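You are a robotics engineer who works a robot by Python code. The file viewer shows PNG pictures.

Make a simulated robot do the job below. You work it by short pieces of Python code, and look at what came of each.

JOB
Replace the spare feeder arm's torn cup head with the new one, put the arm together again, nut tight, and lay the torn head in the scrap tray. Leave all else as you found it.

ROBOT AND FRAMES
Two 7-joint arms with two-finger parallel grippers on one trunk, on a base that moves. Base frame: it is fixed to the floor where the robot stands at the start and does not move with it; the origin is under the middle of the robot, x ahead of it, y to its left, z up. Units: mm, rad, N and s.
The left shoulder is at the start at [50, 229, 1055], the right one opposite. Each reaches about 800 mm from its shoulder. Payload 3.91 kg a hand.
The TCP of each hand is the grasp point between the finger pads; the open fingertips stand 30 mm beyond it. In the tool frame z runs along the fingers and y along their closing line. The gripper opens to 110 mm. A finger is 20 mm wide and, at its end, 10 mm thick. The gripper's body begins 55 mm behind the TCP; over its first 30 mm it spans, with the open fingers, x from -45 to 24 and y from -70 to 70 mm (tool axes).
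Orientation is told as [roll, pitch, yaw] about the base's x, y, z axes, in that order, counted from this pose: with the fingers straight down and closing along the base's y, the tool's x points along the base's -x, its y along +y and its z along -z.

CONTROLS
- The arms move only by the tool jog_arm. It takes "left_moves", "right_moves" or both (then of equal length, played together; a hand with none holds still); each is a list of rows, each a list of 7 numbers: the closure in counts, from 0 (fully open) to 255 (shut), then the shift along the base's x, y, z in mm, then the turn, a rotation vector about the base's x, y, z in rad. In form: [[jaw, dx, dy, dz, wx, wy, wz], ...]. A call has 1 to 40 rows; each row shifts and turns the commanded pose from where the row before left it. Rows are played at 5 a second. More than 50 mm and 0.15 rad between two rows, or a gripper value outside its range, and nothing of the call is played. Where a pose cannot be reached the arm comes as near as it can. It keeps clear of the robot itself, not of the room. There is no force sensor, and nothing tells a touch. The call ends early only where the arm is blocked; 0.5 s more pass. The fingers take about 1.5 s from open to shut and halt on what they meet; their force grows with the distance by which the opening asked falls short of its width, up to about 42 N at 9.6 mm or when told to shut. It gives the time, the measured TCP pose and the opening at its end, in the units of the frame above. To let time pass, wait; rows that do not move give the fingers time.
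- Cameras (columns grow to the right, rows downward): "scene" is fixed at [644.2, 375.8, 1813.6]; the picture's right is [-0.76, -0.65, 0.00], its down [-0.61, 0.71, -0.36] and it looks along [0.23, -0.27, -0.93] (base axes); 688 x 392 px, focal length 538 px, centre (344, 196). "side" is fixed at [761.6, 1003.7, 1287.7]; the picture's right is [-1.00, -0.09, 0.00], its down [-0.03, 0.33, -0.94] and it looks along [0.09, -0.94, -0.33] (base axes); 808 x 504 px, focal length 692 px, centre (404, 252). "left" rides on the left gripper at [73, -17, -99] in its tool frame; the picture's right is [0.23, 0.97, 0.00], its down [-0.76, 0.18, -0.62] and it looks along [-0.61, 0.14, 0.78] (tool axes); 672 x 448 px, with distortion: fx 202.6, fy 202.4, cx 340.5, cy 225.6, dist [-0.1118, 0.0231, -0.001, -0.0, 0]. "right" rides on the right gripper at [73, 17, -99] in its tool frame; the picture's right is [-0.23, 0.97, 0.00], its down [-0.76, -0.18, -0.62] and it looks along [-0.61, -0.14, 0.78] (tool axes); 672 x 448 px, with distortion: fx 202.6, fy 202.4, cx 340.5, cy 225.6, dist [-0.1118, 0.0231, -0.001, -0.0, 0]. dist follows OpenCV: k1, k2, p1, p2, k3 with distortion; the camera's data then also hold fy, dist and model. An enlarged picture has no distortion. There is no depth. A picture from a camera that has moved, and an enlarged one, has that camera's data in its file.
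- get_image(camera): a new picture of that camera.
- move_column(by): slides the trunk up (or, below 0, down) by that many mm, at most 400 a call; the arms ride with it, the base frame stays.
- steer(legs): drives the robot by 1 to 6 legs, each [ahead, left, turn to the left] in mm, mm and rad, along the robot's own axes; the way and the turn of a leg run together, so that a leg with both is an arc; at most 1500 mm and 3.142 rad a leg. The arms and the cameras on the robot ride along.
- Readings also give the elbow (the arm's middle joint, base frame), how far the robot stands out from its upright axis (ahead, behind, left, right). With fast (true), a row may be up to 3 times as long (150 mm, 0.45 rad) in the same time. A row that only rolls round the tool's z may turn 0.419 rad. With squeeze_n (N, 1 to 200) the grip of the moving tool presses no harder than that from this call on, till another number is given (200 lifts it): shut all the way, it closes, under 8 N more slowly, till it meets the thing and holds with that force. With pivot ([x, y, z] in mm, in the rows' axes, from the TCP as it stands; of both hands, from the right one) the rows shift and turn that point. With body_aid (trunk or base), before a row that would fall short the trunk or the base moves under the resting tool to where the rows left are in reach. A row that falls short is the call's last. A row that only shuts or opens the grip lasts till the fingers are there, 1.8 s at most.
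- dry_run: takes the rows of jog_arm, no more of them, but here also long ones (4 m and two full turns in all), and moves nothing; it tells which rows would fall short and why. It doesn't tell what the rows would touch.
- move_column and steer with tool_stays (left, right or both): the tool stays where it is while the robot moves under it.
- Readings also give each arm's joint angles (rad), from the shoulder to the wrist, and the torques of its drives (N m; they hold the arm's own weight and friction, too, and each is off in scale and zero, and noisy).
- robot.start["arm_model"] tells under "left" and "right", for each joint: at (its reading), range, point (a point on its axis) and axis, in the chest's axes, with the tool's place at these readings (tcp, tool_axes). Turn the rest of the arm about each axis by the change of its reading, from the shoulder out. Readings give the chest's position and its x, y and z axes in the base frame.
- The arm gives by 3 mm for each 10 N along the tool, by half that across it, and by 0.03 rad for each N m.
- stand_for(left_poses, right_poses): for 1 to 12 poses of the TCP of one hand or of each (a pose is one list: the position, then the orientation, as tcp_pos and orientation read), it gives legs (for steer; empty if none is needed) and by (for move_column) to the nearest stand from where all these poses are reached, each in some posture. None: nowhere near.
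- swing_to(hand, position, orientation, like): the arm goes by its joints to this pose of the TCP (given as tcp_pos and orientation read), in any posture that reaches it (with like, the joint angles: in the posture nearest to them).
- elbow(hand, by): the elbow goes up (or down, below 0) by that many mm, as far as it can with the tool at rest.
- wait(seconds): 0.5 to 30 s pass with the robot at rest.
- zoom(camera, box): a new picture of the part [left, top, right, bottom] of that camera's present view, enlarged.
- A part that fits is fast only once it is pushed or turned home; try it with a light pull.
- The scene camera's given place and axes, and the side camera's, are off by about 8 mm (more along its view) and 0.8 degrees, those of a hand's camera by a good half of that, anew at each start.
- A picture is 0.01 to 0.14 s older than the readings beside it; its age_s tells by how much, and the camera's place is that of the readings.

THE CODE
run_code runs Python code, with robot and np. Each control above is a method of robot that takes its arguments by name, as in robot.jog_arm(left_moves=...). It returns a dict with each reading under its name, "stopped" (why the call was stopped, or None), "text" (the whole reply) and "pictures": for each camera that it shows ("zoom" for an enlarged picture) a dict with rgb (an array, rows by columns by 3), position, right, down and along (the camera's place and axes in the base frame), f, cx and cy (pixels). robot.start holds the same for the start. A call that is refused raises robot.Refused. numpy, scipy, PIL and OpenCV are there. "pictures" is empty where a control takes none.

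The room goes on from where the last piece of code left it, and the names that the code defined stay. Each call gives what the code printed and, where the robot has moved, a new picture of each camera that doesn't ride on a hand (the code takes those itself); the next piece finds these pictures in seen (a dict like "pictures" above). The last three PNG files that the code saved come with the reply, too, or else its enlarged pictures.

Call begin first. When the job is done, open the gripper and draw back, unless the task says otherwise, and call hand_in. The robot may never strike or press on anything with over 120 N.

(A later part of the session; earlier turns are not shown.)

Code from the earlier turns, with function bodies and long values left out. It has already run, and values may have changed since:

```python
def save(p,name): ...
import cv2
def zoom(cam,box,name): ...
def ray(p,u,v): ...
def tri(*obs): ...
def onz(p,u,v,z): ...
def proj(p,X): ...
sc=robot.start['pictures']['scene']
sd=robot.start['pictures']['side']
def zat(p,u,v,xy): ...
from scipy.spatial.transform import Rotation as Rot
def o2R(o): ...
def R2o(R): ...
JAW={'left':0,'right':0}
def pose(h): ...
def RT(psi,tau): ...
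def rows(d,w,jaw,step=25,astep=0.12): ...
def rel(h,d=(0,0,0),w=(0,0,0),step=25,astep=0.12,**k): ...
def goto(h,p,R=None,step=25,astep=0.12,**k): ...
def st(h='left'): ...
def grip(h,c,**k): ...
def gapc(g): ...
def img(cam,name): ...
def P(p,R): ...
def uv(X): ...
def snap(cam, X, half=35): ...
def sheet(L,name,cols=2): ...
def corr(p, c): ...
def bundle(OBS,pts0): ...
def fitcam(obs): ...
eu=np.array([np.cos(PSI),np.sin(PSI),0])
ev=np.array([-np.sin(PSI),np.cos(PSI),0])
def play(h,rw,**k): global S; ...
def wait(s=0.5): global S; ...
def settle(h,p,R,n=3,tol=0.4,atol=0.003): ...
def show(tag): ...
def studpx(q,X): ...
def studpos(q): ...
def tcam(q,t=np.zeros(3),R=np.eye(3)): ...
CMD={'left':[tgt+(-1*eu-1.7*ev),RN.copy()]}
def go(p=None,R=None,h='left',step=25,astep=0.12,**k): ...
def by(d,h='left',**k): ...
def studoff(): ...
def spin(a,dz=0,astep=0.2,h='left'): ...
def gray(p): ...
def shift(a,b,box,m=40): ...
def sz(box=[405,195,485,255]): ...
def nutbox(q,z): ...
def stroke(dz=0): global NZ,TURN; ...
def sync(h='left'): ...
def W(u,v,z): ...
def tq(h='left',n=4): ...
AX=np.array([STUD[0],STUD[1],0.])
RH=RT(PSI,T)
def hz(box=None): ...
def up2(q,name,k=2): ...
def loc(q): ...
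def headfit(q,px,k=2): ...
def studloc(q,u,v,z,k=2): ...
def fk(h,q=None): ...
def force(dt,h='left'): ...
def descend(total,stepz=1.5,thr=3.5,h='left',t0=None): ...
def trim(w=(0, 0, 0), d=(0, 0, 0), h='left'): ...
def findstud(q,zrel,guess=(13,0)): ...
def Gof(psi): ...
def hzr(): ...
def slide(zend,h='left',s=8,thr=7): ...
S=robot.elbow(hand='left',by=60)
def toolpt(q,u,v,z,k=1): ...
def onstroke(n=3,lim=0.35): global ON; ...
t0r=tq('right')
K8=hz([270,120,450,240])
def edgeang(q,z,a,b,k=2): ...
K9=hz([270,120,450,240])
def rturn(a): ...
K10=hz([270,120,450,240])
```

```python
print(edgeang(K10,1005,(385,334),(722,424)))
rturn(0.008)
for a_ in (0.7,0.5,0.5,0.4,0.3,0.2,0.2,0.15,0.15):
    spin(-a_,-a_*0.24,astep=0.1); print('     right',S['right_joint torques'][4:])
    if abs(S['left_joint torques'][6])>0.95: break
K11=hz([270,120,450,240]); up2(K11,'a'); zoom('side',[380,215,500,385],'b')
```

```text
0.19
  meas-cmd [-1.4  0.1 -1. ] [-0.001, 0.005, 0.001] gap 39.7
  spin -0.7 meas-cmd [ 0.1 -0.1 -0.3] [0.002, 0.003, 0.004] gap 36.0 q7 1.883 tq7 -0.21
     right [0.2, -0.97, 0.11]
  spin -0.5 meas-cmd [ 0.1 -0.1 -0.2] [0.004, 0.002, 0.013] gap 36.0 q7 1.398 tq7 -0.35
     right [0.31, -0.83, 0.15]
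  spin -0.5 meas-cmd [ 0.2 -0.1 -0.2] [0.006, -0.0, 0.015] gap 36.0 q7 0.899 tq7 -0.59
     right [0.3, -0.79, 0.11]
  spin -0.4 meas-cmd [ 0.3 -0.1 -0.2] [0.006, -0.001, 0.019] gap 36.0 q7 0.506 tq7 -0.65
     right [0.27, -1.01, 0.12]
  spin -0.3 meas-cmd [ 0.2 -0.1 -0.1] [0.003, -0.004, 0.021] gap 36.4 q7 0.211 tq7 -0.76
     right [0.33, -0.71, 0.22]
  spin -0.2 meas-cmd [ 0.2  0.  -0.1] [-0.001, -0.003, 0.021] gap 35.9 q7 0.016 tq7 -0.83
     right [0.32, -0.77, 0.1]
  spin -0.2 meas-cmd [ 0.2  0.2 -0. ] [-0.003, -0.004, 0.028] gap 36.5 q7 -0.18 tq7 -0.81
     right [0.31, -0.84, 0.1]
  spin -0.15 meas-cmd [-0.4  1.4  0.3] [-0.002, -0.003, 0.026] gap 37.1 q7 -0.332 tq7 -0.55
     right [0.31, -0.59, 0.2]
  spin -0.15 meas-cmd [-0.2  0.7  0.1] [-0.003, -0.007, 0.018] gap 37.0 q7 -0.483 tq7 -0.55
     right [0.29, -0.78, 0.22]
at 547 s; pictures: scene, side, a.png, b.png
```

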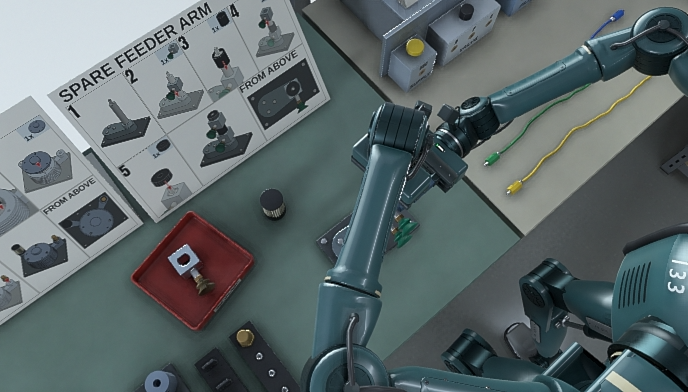

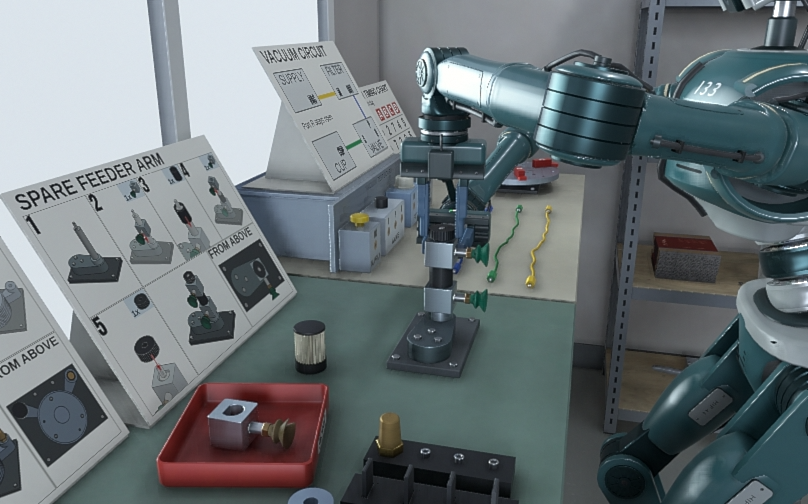

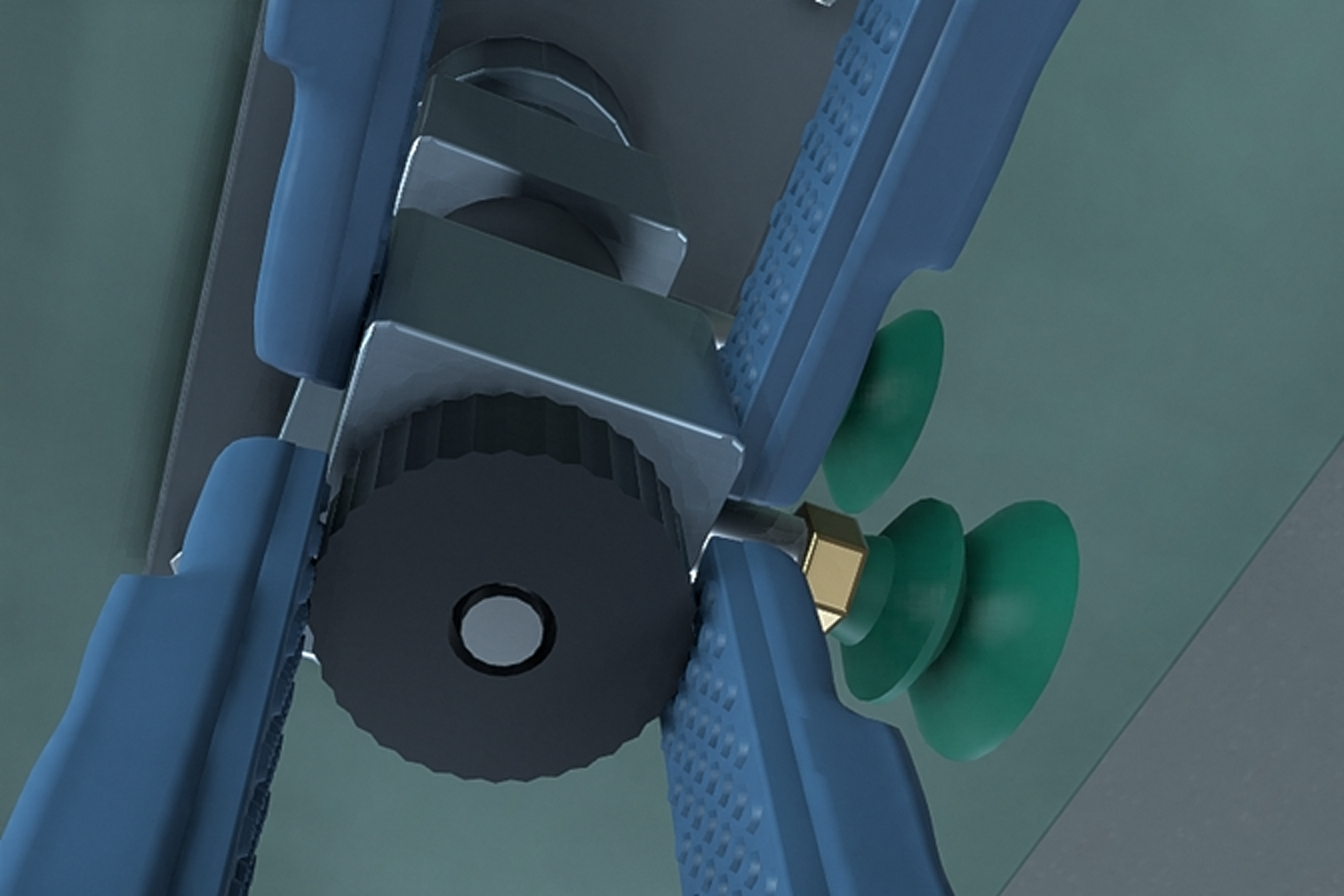

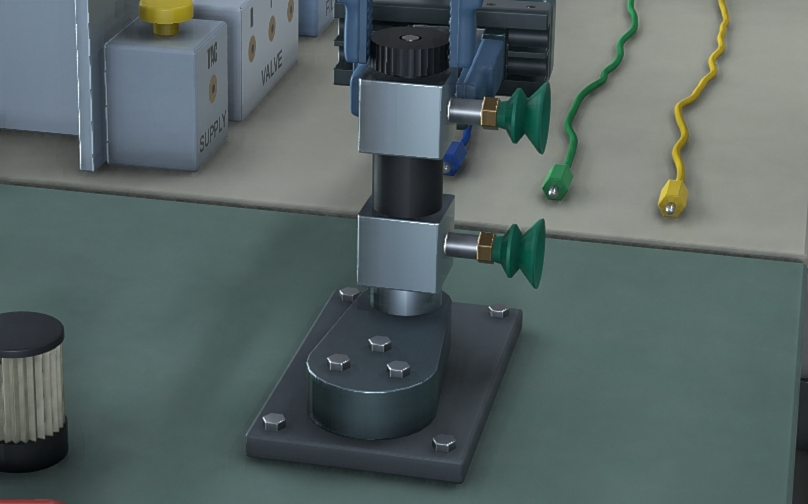

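```python
print(edgeang(K11,1005,(395,325),(725,436)),edgeang(K11,937,(435,141),(675,230)))
def knurl(q):
    # phase of the knurl teeth (rad, in the tool frame) from the nut's outline
    c=tcam(q); g=np.asarray(q['rgb']).astype(np.float32)
    return g
SB=[420,215,465,250]
L=[robot.zoom(camera='side',box=SB)['pictures']['zoom']]
for i in range(3):
    spin(-0.06,0,astep=0.1); L.append(robot.zoom(camera='side',box=SB)['pictures']['zoom'])
print([shift(L[0],l,[330,200,470,260],m=25) for l in L[1:]])
sheet([np.asarray(l['rgb'])[80:340,200:600] for l in L],'a')
```

```text
-0.13 -0.38
  spin -0.06 meas-cmd [ 0.3 -0.6  0.8] [0.006, -0.005, 0.014] gap 37.3 q7 -0.548 tq7 -0.37
  spin -0.06 meas-cmd [-0.1  0.7  0.7] [0.001, -0.004, 0.01] gap 36.7 q7 -0.614 tq7 -0.23
  spin -0.06 meas-cmd [-0.  -1.1 -0.2] [0.002, -0.01, 0.007] gap 36.2 q7 -0.674 tq7 -0.16
[(0, 0, 0.99), (0, 0, 0.98), (0, 0, 0.98)]
at 548 s; pictures: scene, side, a.png
```

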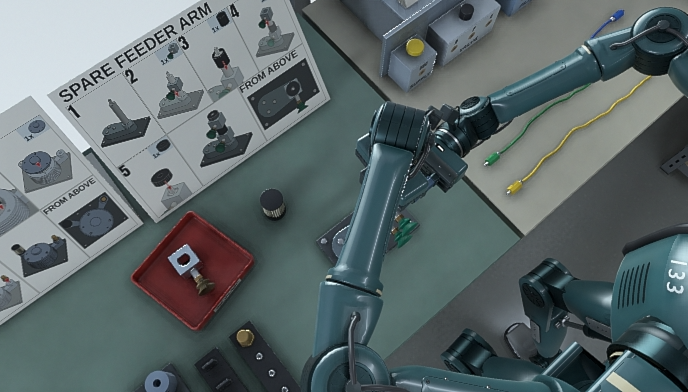

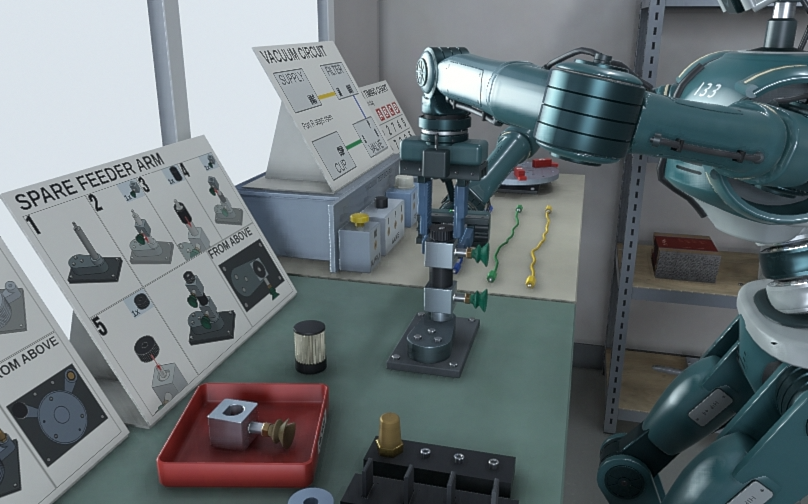

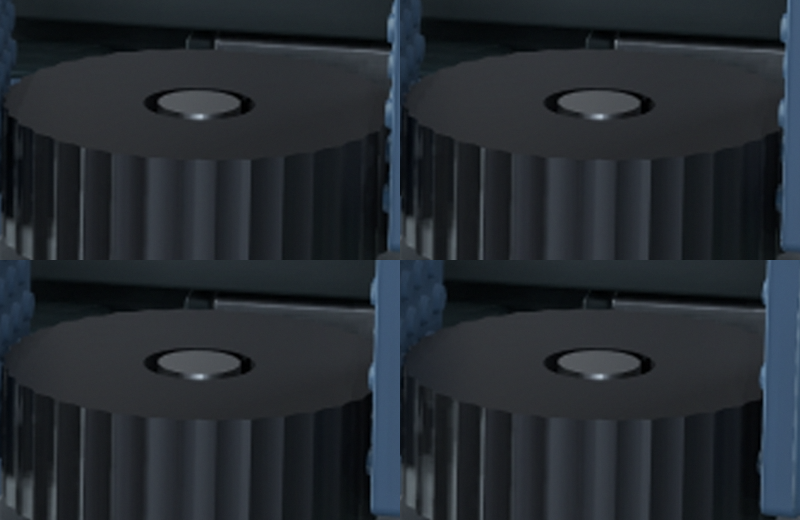

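```python
L=[robot.zoom(camera='side',box=SB)['pictures']['zoom']]
for i in range(4):
    spin(-0.05,0,astep=0.1); L.append(robot.zoom(camera='side',box=SB)['pictures']['zoom'])
print([shift(L[0],l,[330,200,470,260],m=25) for l in L[1:]])
grip('left',gapc(58)); sync(); by([0,0,45],step=8); 
grip('right',gapc(52)); sync('right'); by(-60*ev,h='right',step=8); go(W(775,20,1060),h='right')
spin(1.2-S['left_joint angles'][6],0,astep=0.3)
K12=hz([270,100,450,220]); up2(K12,'a'); zoom('side',[380,215,500,385],'b')
```

```text
spin -0.05 meas-cmd [-0.  -0.6 -0.1] [-0.005, -0.004, 0.019] gap 36.1 q7 -0.716 tq7 -0.55
  spin -0.05 meas-cmd [ 0.  -0.8 -0.1] [-0.001, -0.006, 0.025] gap 36.0 q7 -0.757 tq7 -0.81
  spin -0.05 meas-cmd [-0.1 -0.8 -0. ] [-0.0, -0.005, 0.033] gap 36.0 q7 -0.796 tq7 -0.92
  spin -0.05 meas-cmd [-0.1 -1.  -0. ] [-0.001, -0.007, 0.027] gap 36.1 q7 -0.852 tq7 -0.89
[(0, 0, 0.99), (0, 0, 0.98), (-7, 0, 0.96), (-15, 0, 0.89)]
  meas-cmd [ 0.6 -0.8 -3. ] [0.0, 0.0, 0.0] gap 57.3
  meas-cmd [0.  1.3 1.6] [-0.001, 0.002, 0.001] gap 52.7
  meas-cmd [-0.4  1.5  0.3] [-0.0, -0.0, 0.003] gap 52.7
  spin 2.09 meas-cmd [ 0.4 -0.3 -1.2] [-0.005, -0.003, 0.012] gap 57.3 q7 1.18 tq7 -0.03
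at 560 s; pictures: scene, side, a.png, b.png
```

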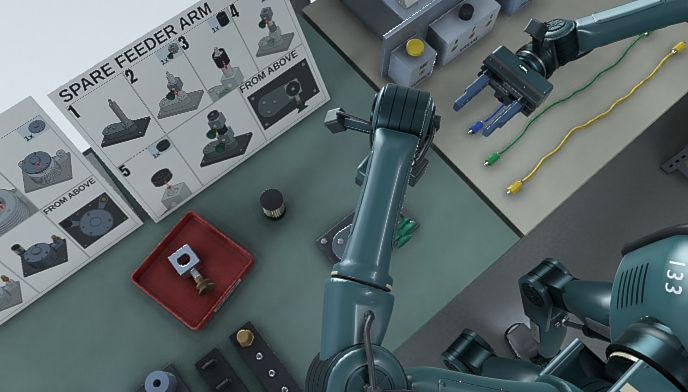

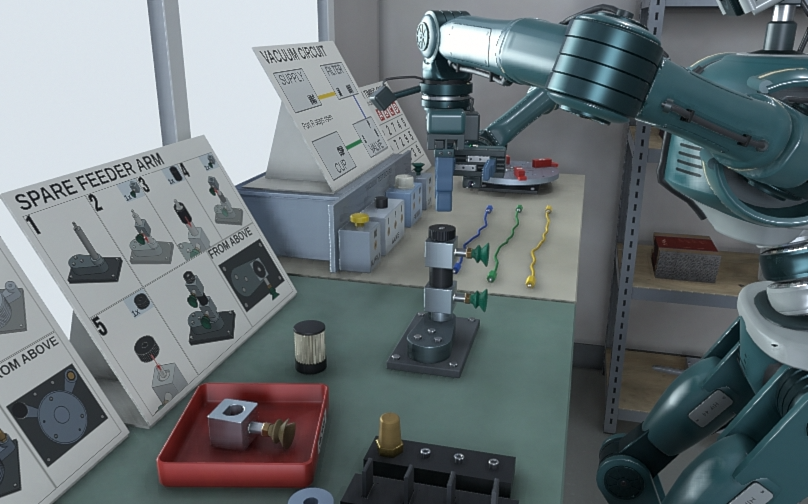

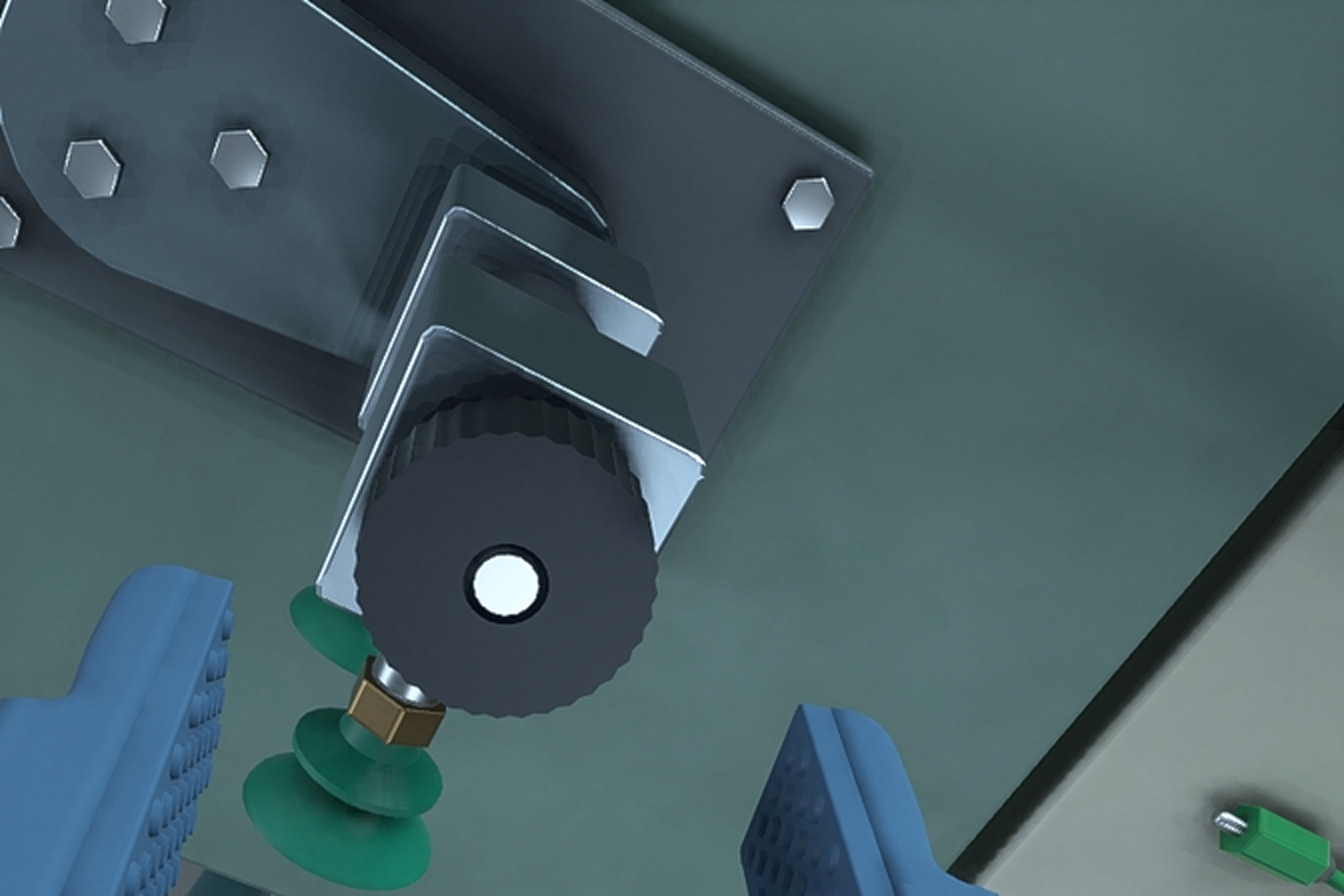

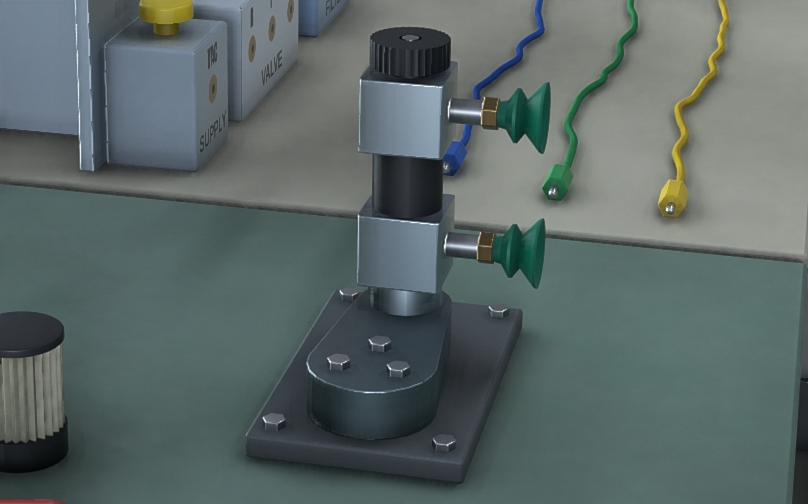

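```python
print(edgeang(K12,1005,(450,332),(692,457)),edgeang(K12,937,(468,212),(652,317)))
JAW['left']=0; JAW['right']=0
by([0,0,30]); go(W(720,330,1115)); go(W(740,-60,1130),RH,h='right')
S=robot.steer(legs=[[-250,0,0]]); wait(2); st(); st('right')
f1=img('scene','f1'); f2=img('side','f2')
def dif(a,b): return np.clip(np.abs(cv2.GaussianBlur(np.asarray(a['rgb']).astype(np.float32),(3,3),0)-cv2.GaussianBlur(np.asarray(b['rgb']).astype(np.float32),(3,3),0))*3,0,255).astype(np.uint8)
sheet([dif(f1,sc),dif(f2,sd)],'a')
zoom('scene',[120,110,440,340],'b'); zoom('side',[150,210,520,495],'c')
```

```text
0.12 -0.95
  meas-cmd [-0.3  0.8  0. ] [-0.008, -0.006, 0.003] gap 109.5
  meas-cmd [ 1.9  2.6 -0.8] [-0.008, -0.009, 0.002] gap 109.5
  meas-cmd [0.  0.3 0.5] [0.002, -0.002, 0.004] gap 109.7
t 570.1 left [ 518.   251.1 1114.6] [0.006, 0.0, -3.076] gap 109.5 q [ 2.12  1.1  -1.76  1.88 -1.24  1.78  1.02] tq [10.83 -4.25  6.04 -2.38 -0.07 -0.03  0.01]
t 570.1 right [ 471.8 -138.6 1131. ] [-0.003, 0.787, 2.98] gap 109.7 q [ 1.99  0.61 -1.56  2.26 -1.93  1.6   1.64] tq [14.6  -0.1   6.81 -2.22 -0.47  0.14  0.15]
at 570 s; pictures: scene, side, a.png, b.png, c.png
```

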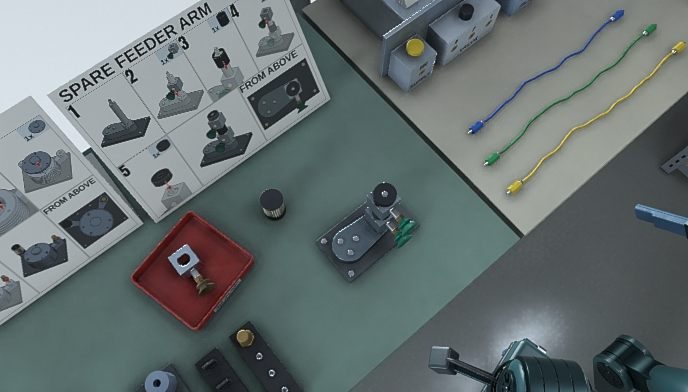

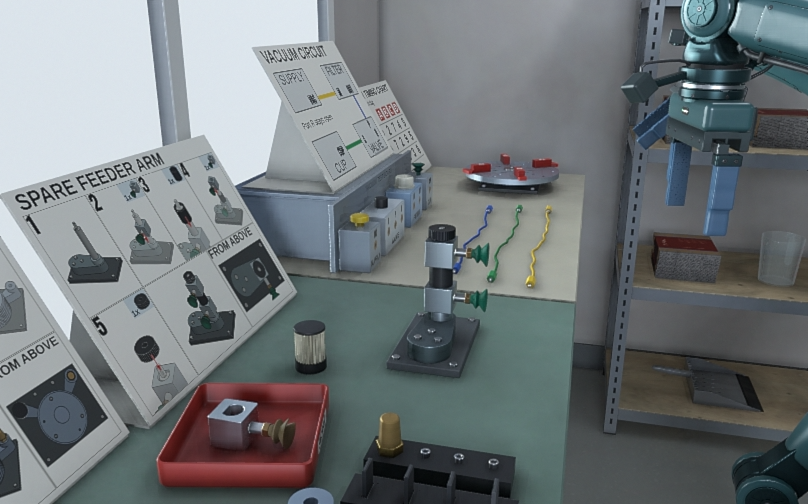

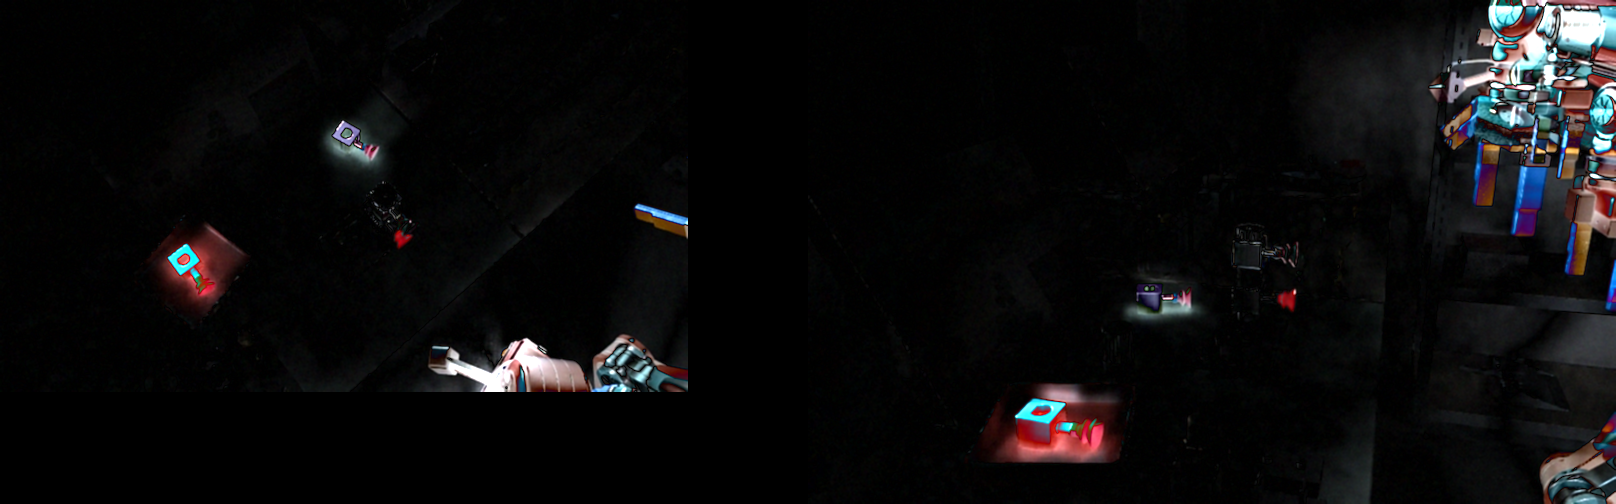

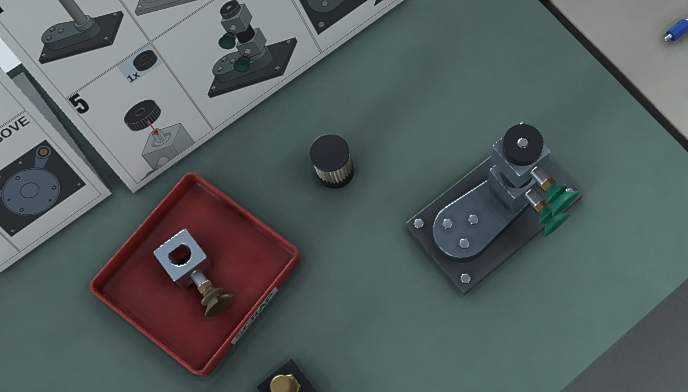

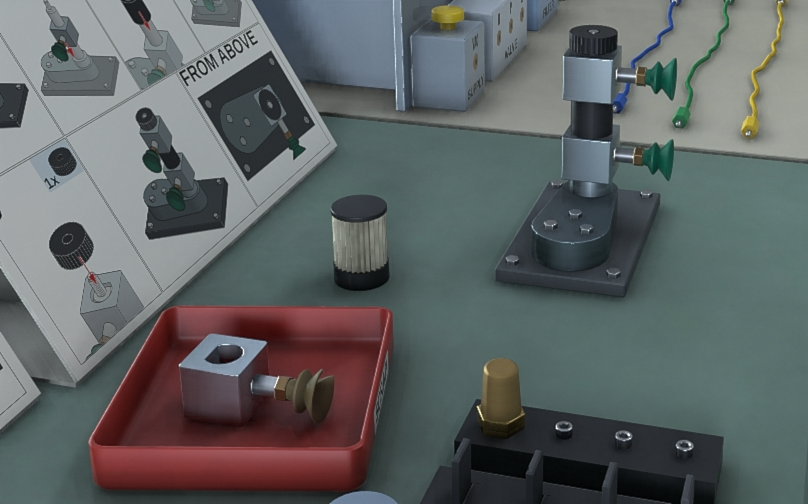

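Request:
hand_in()

```text
Handed in.
```

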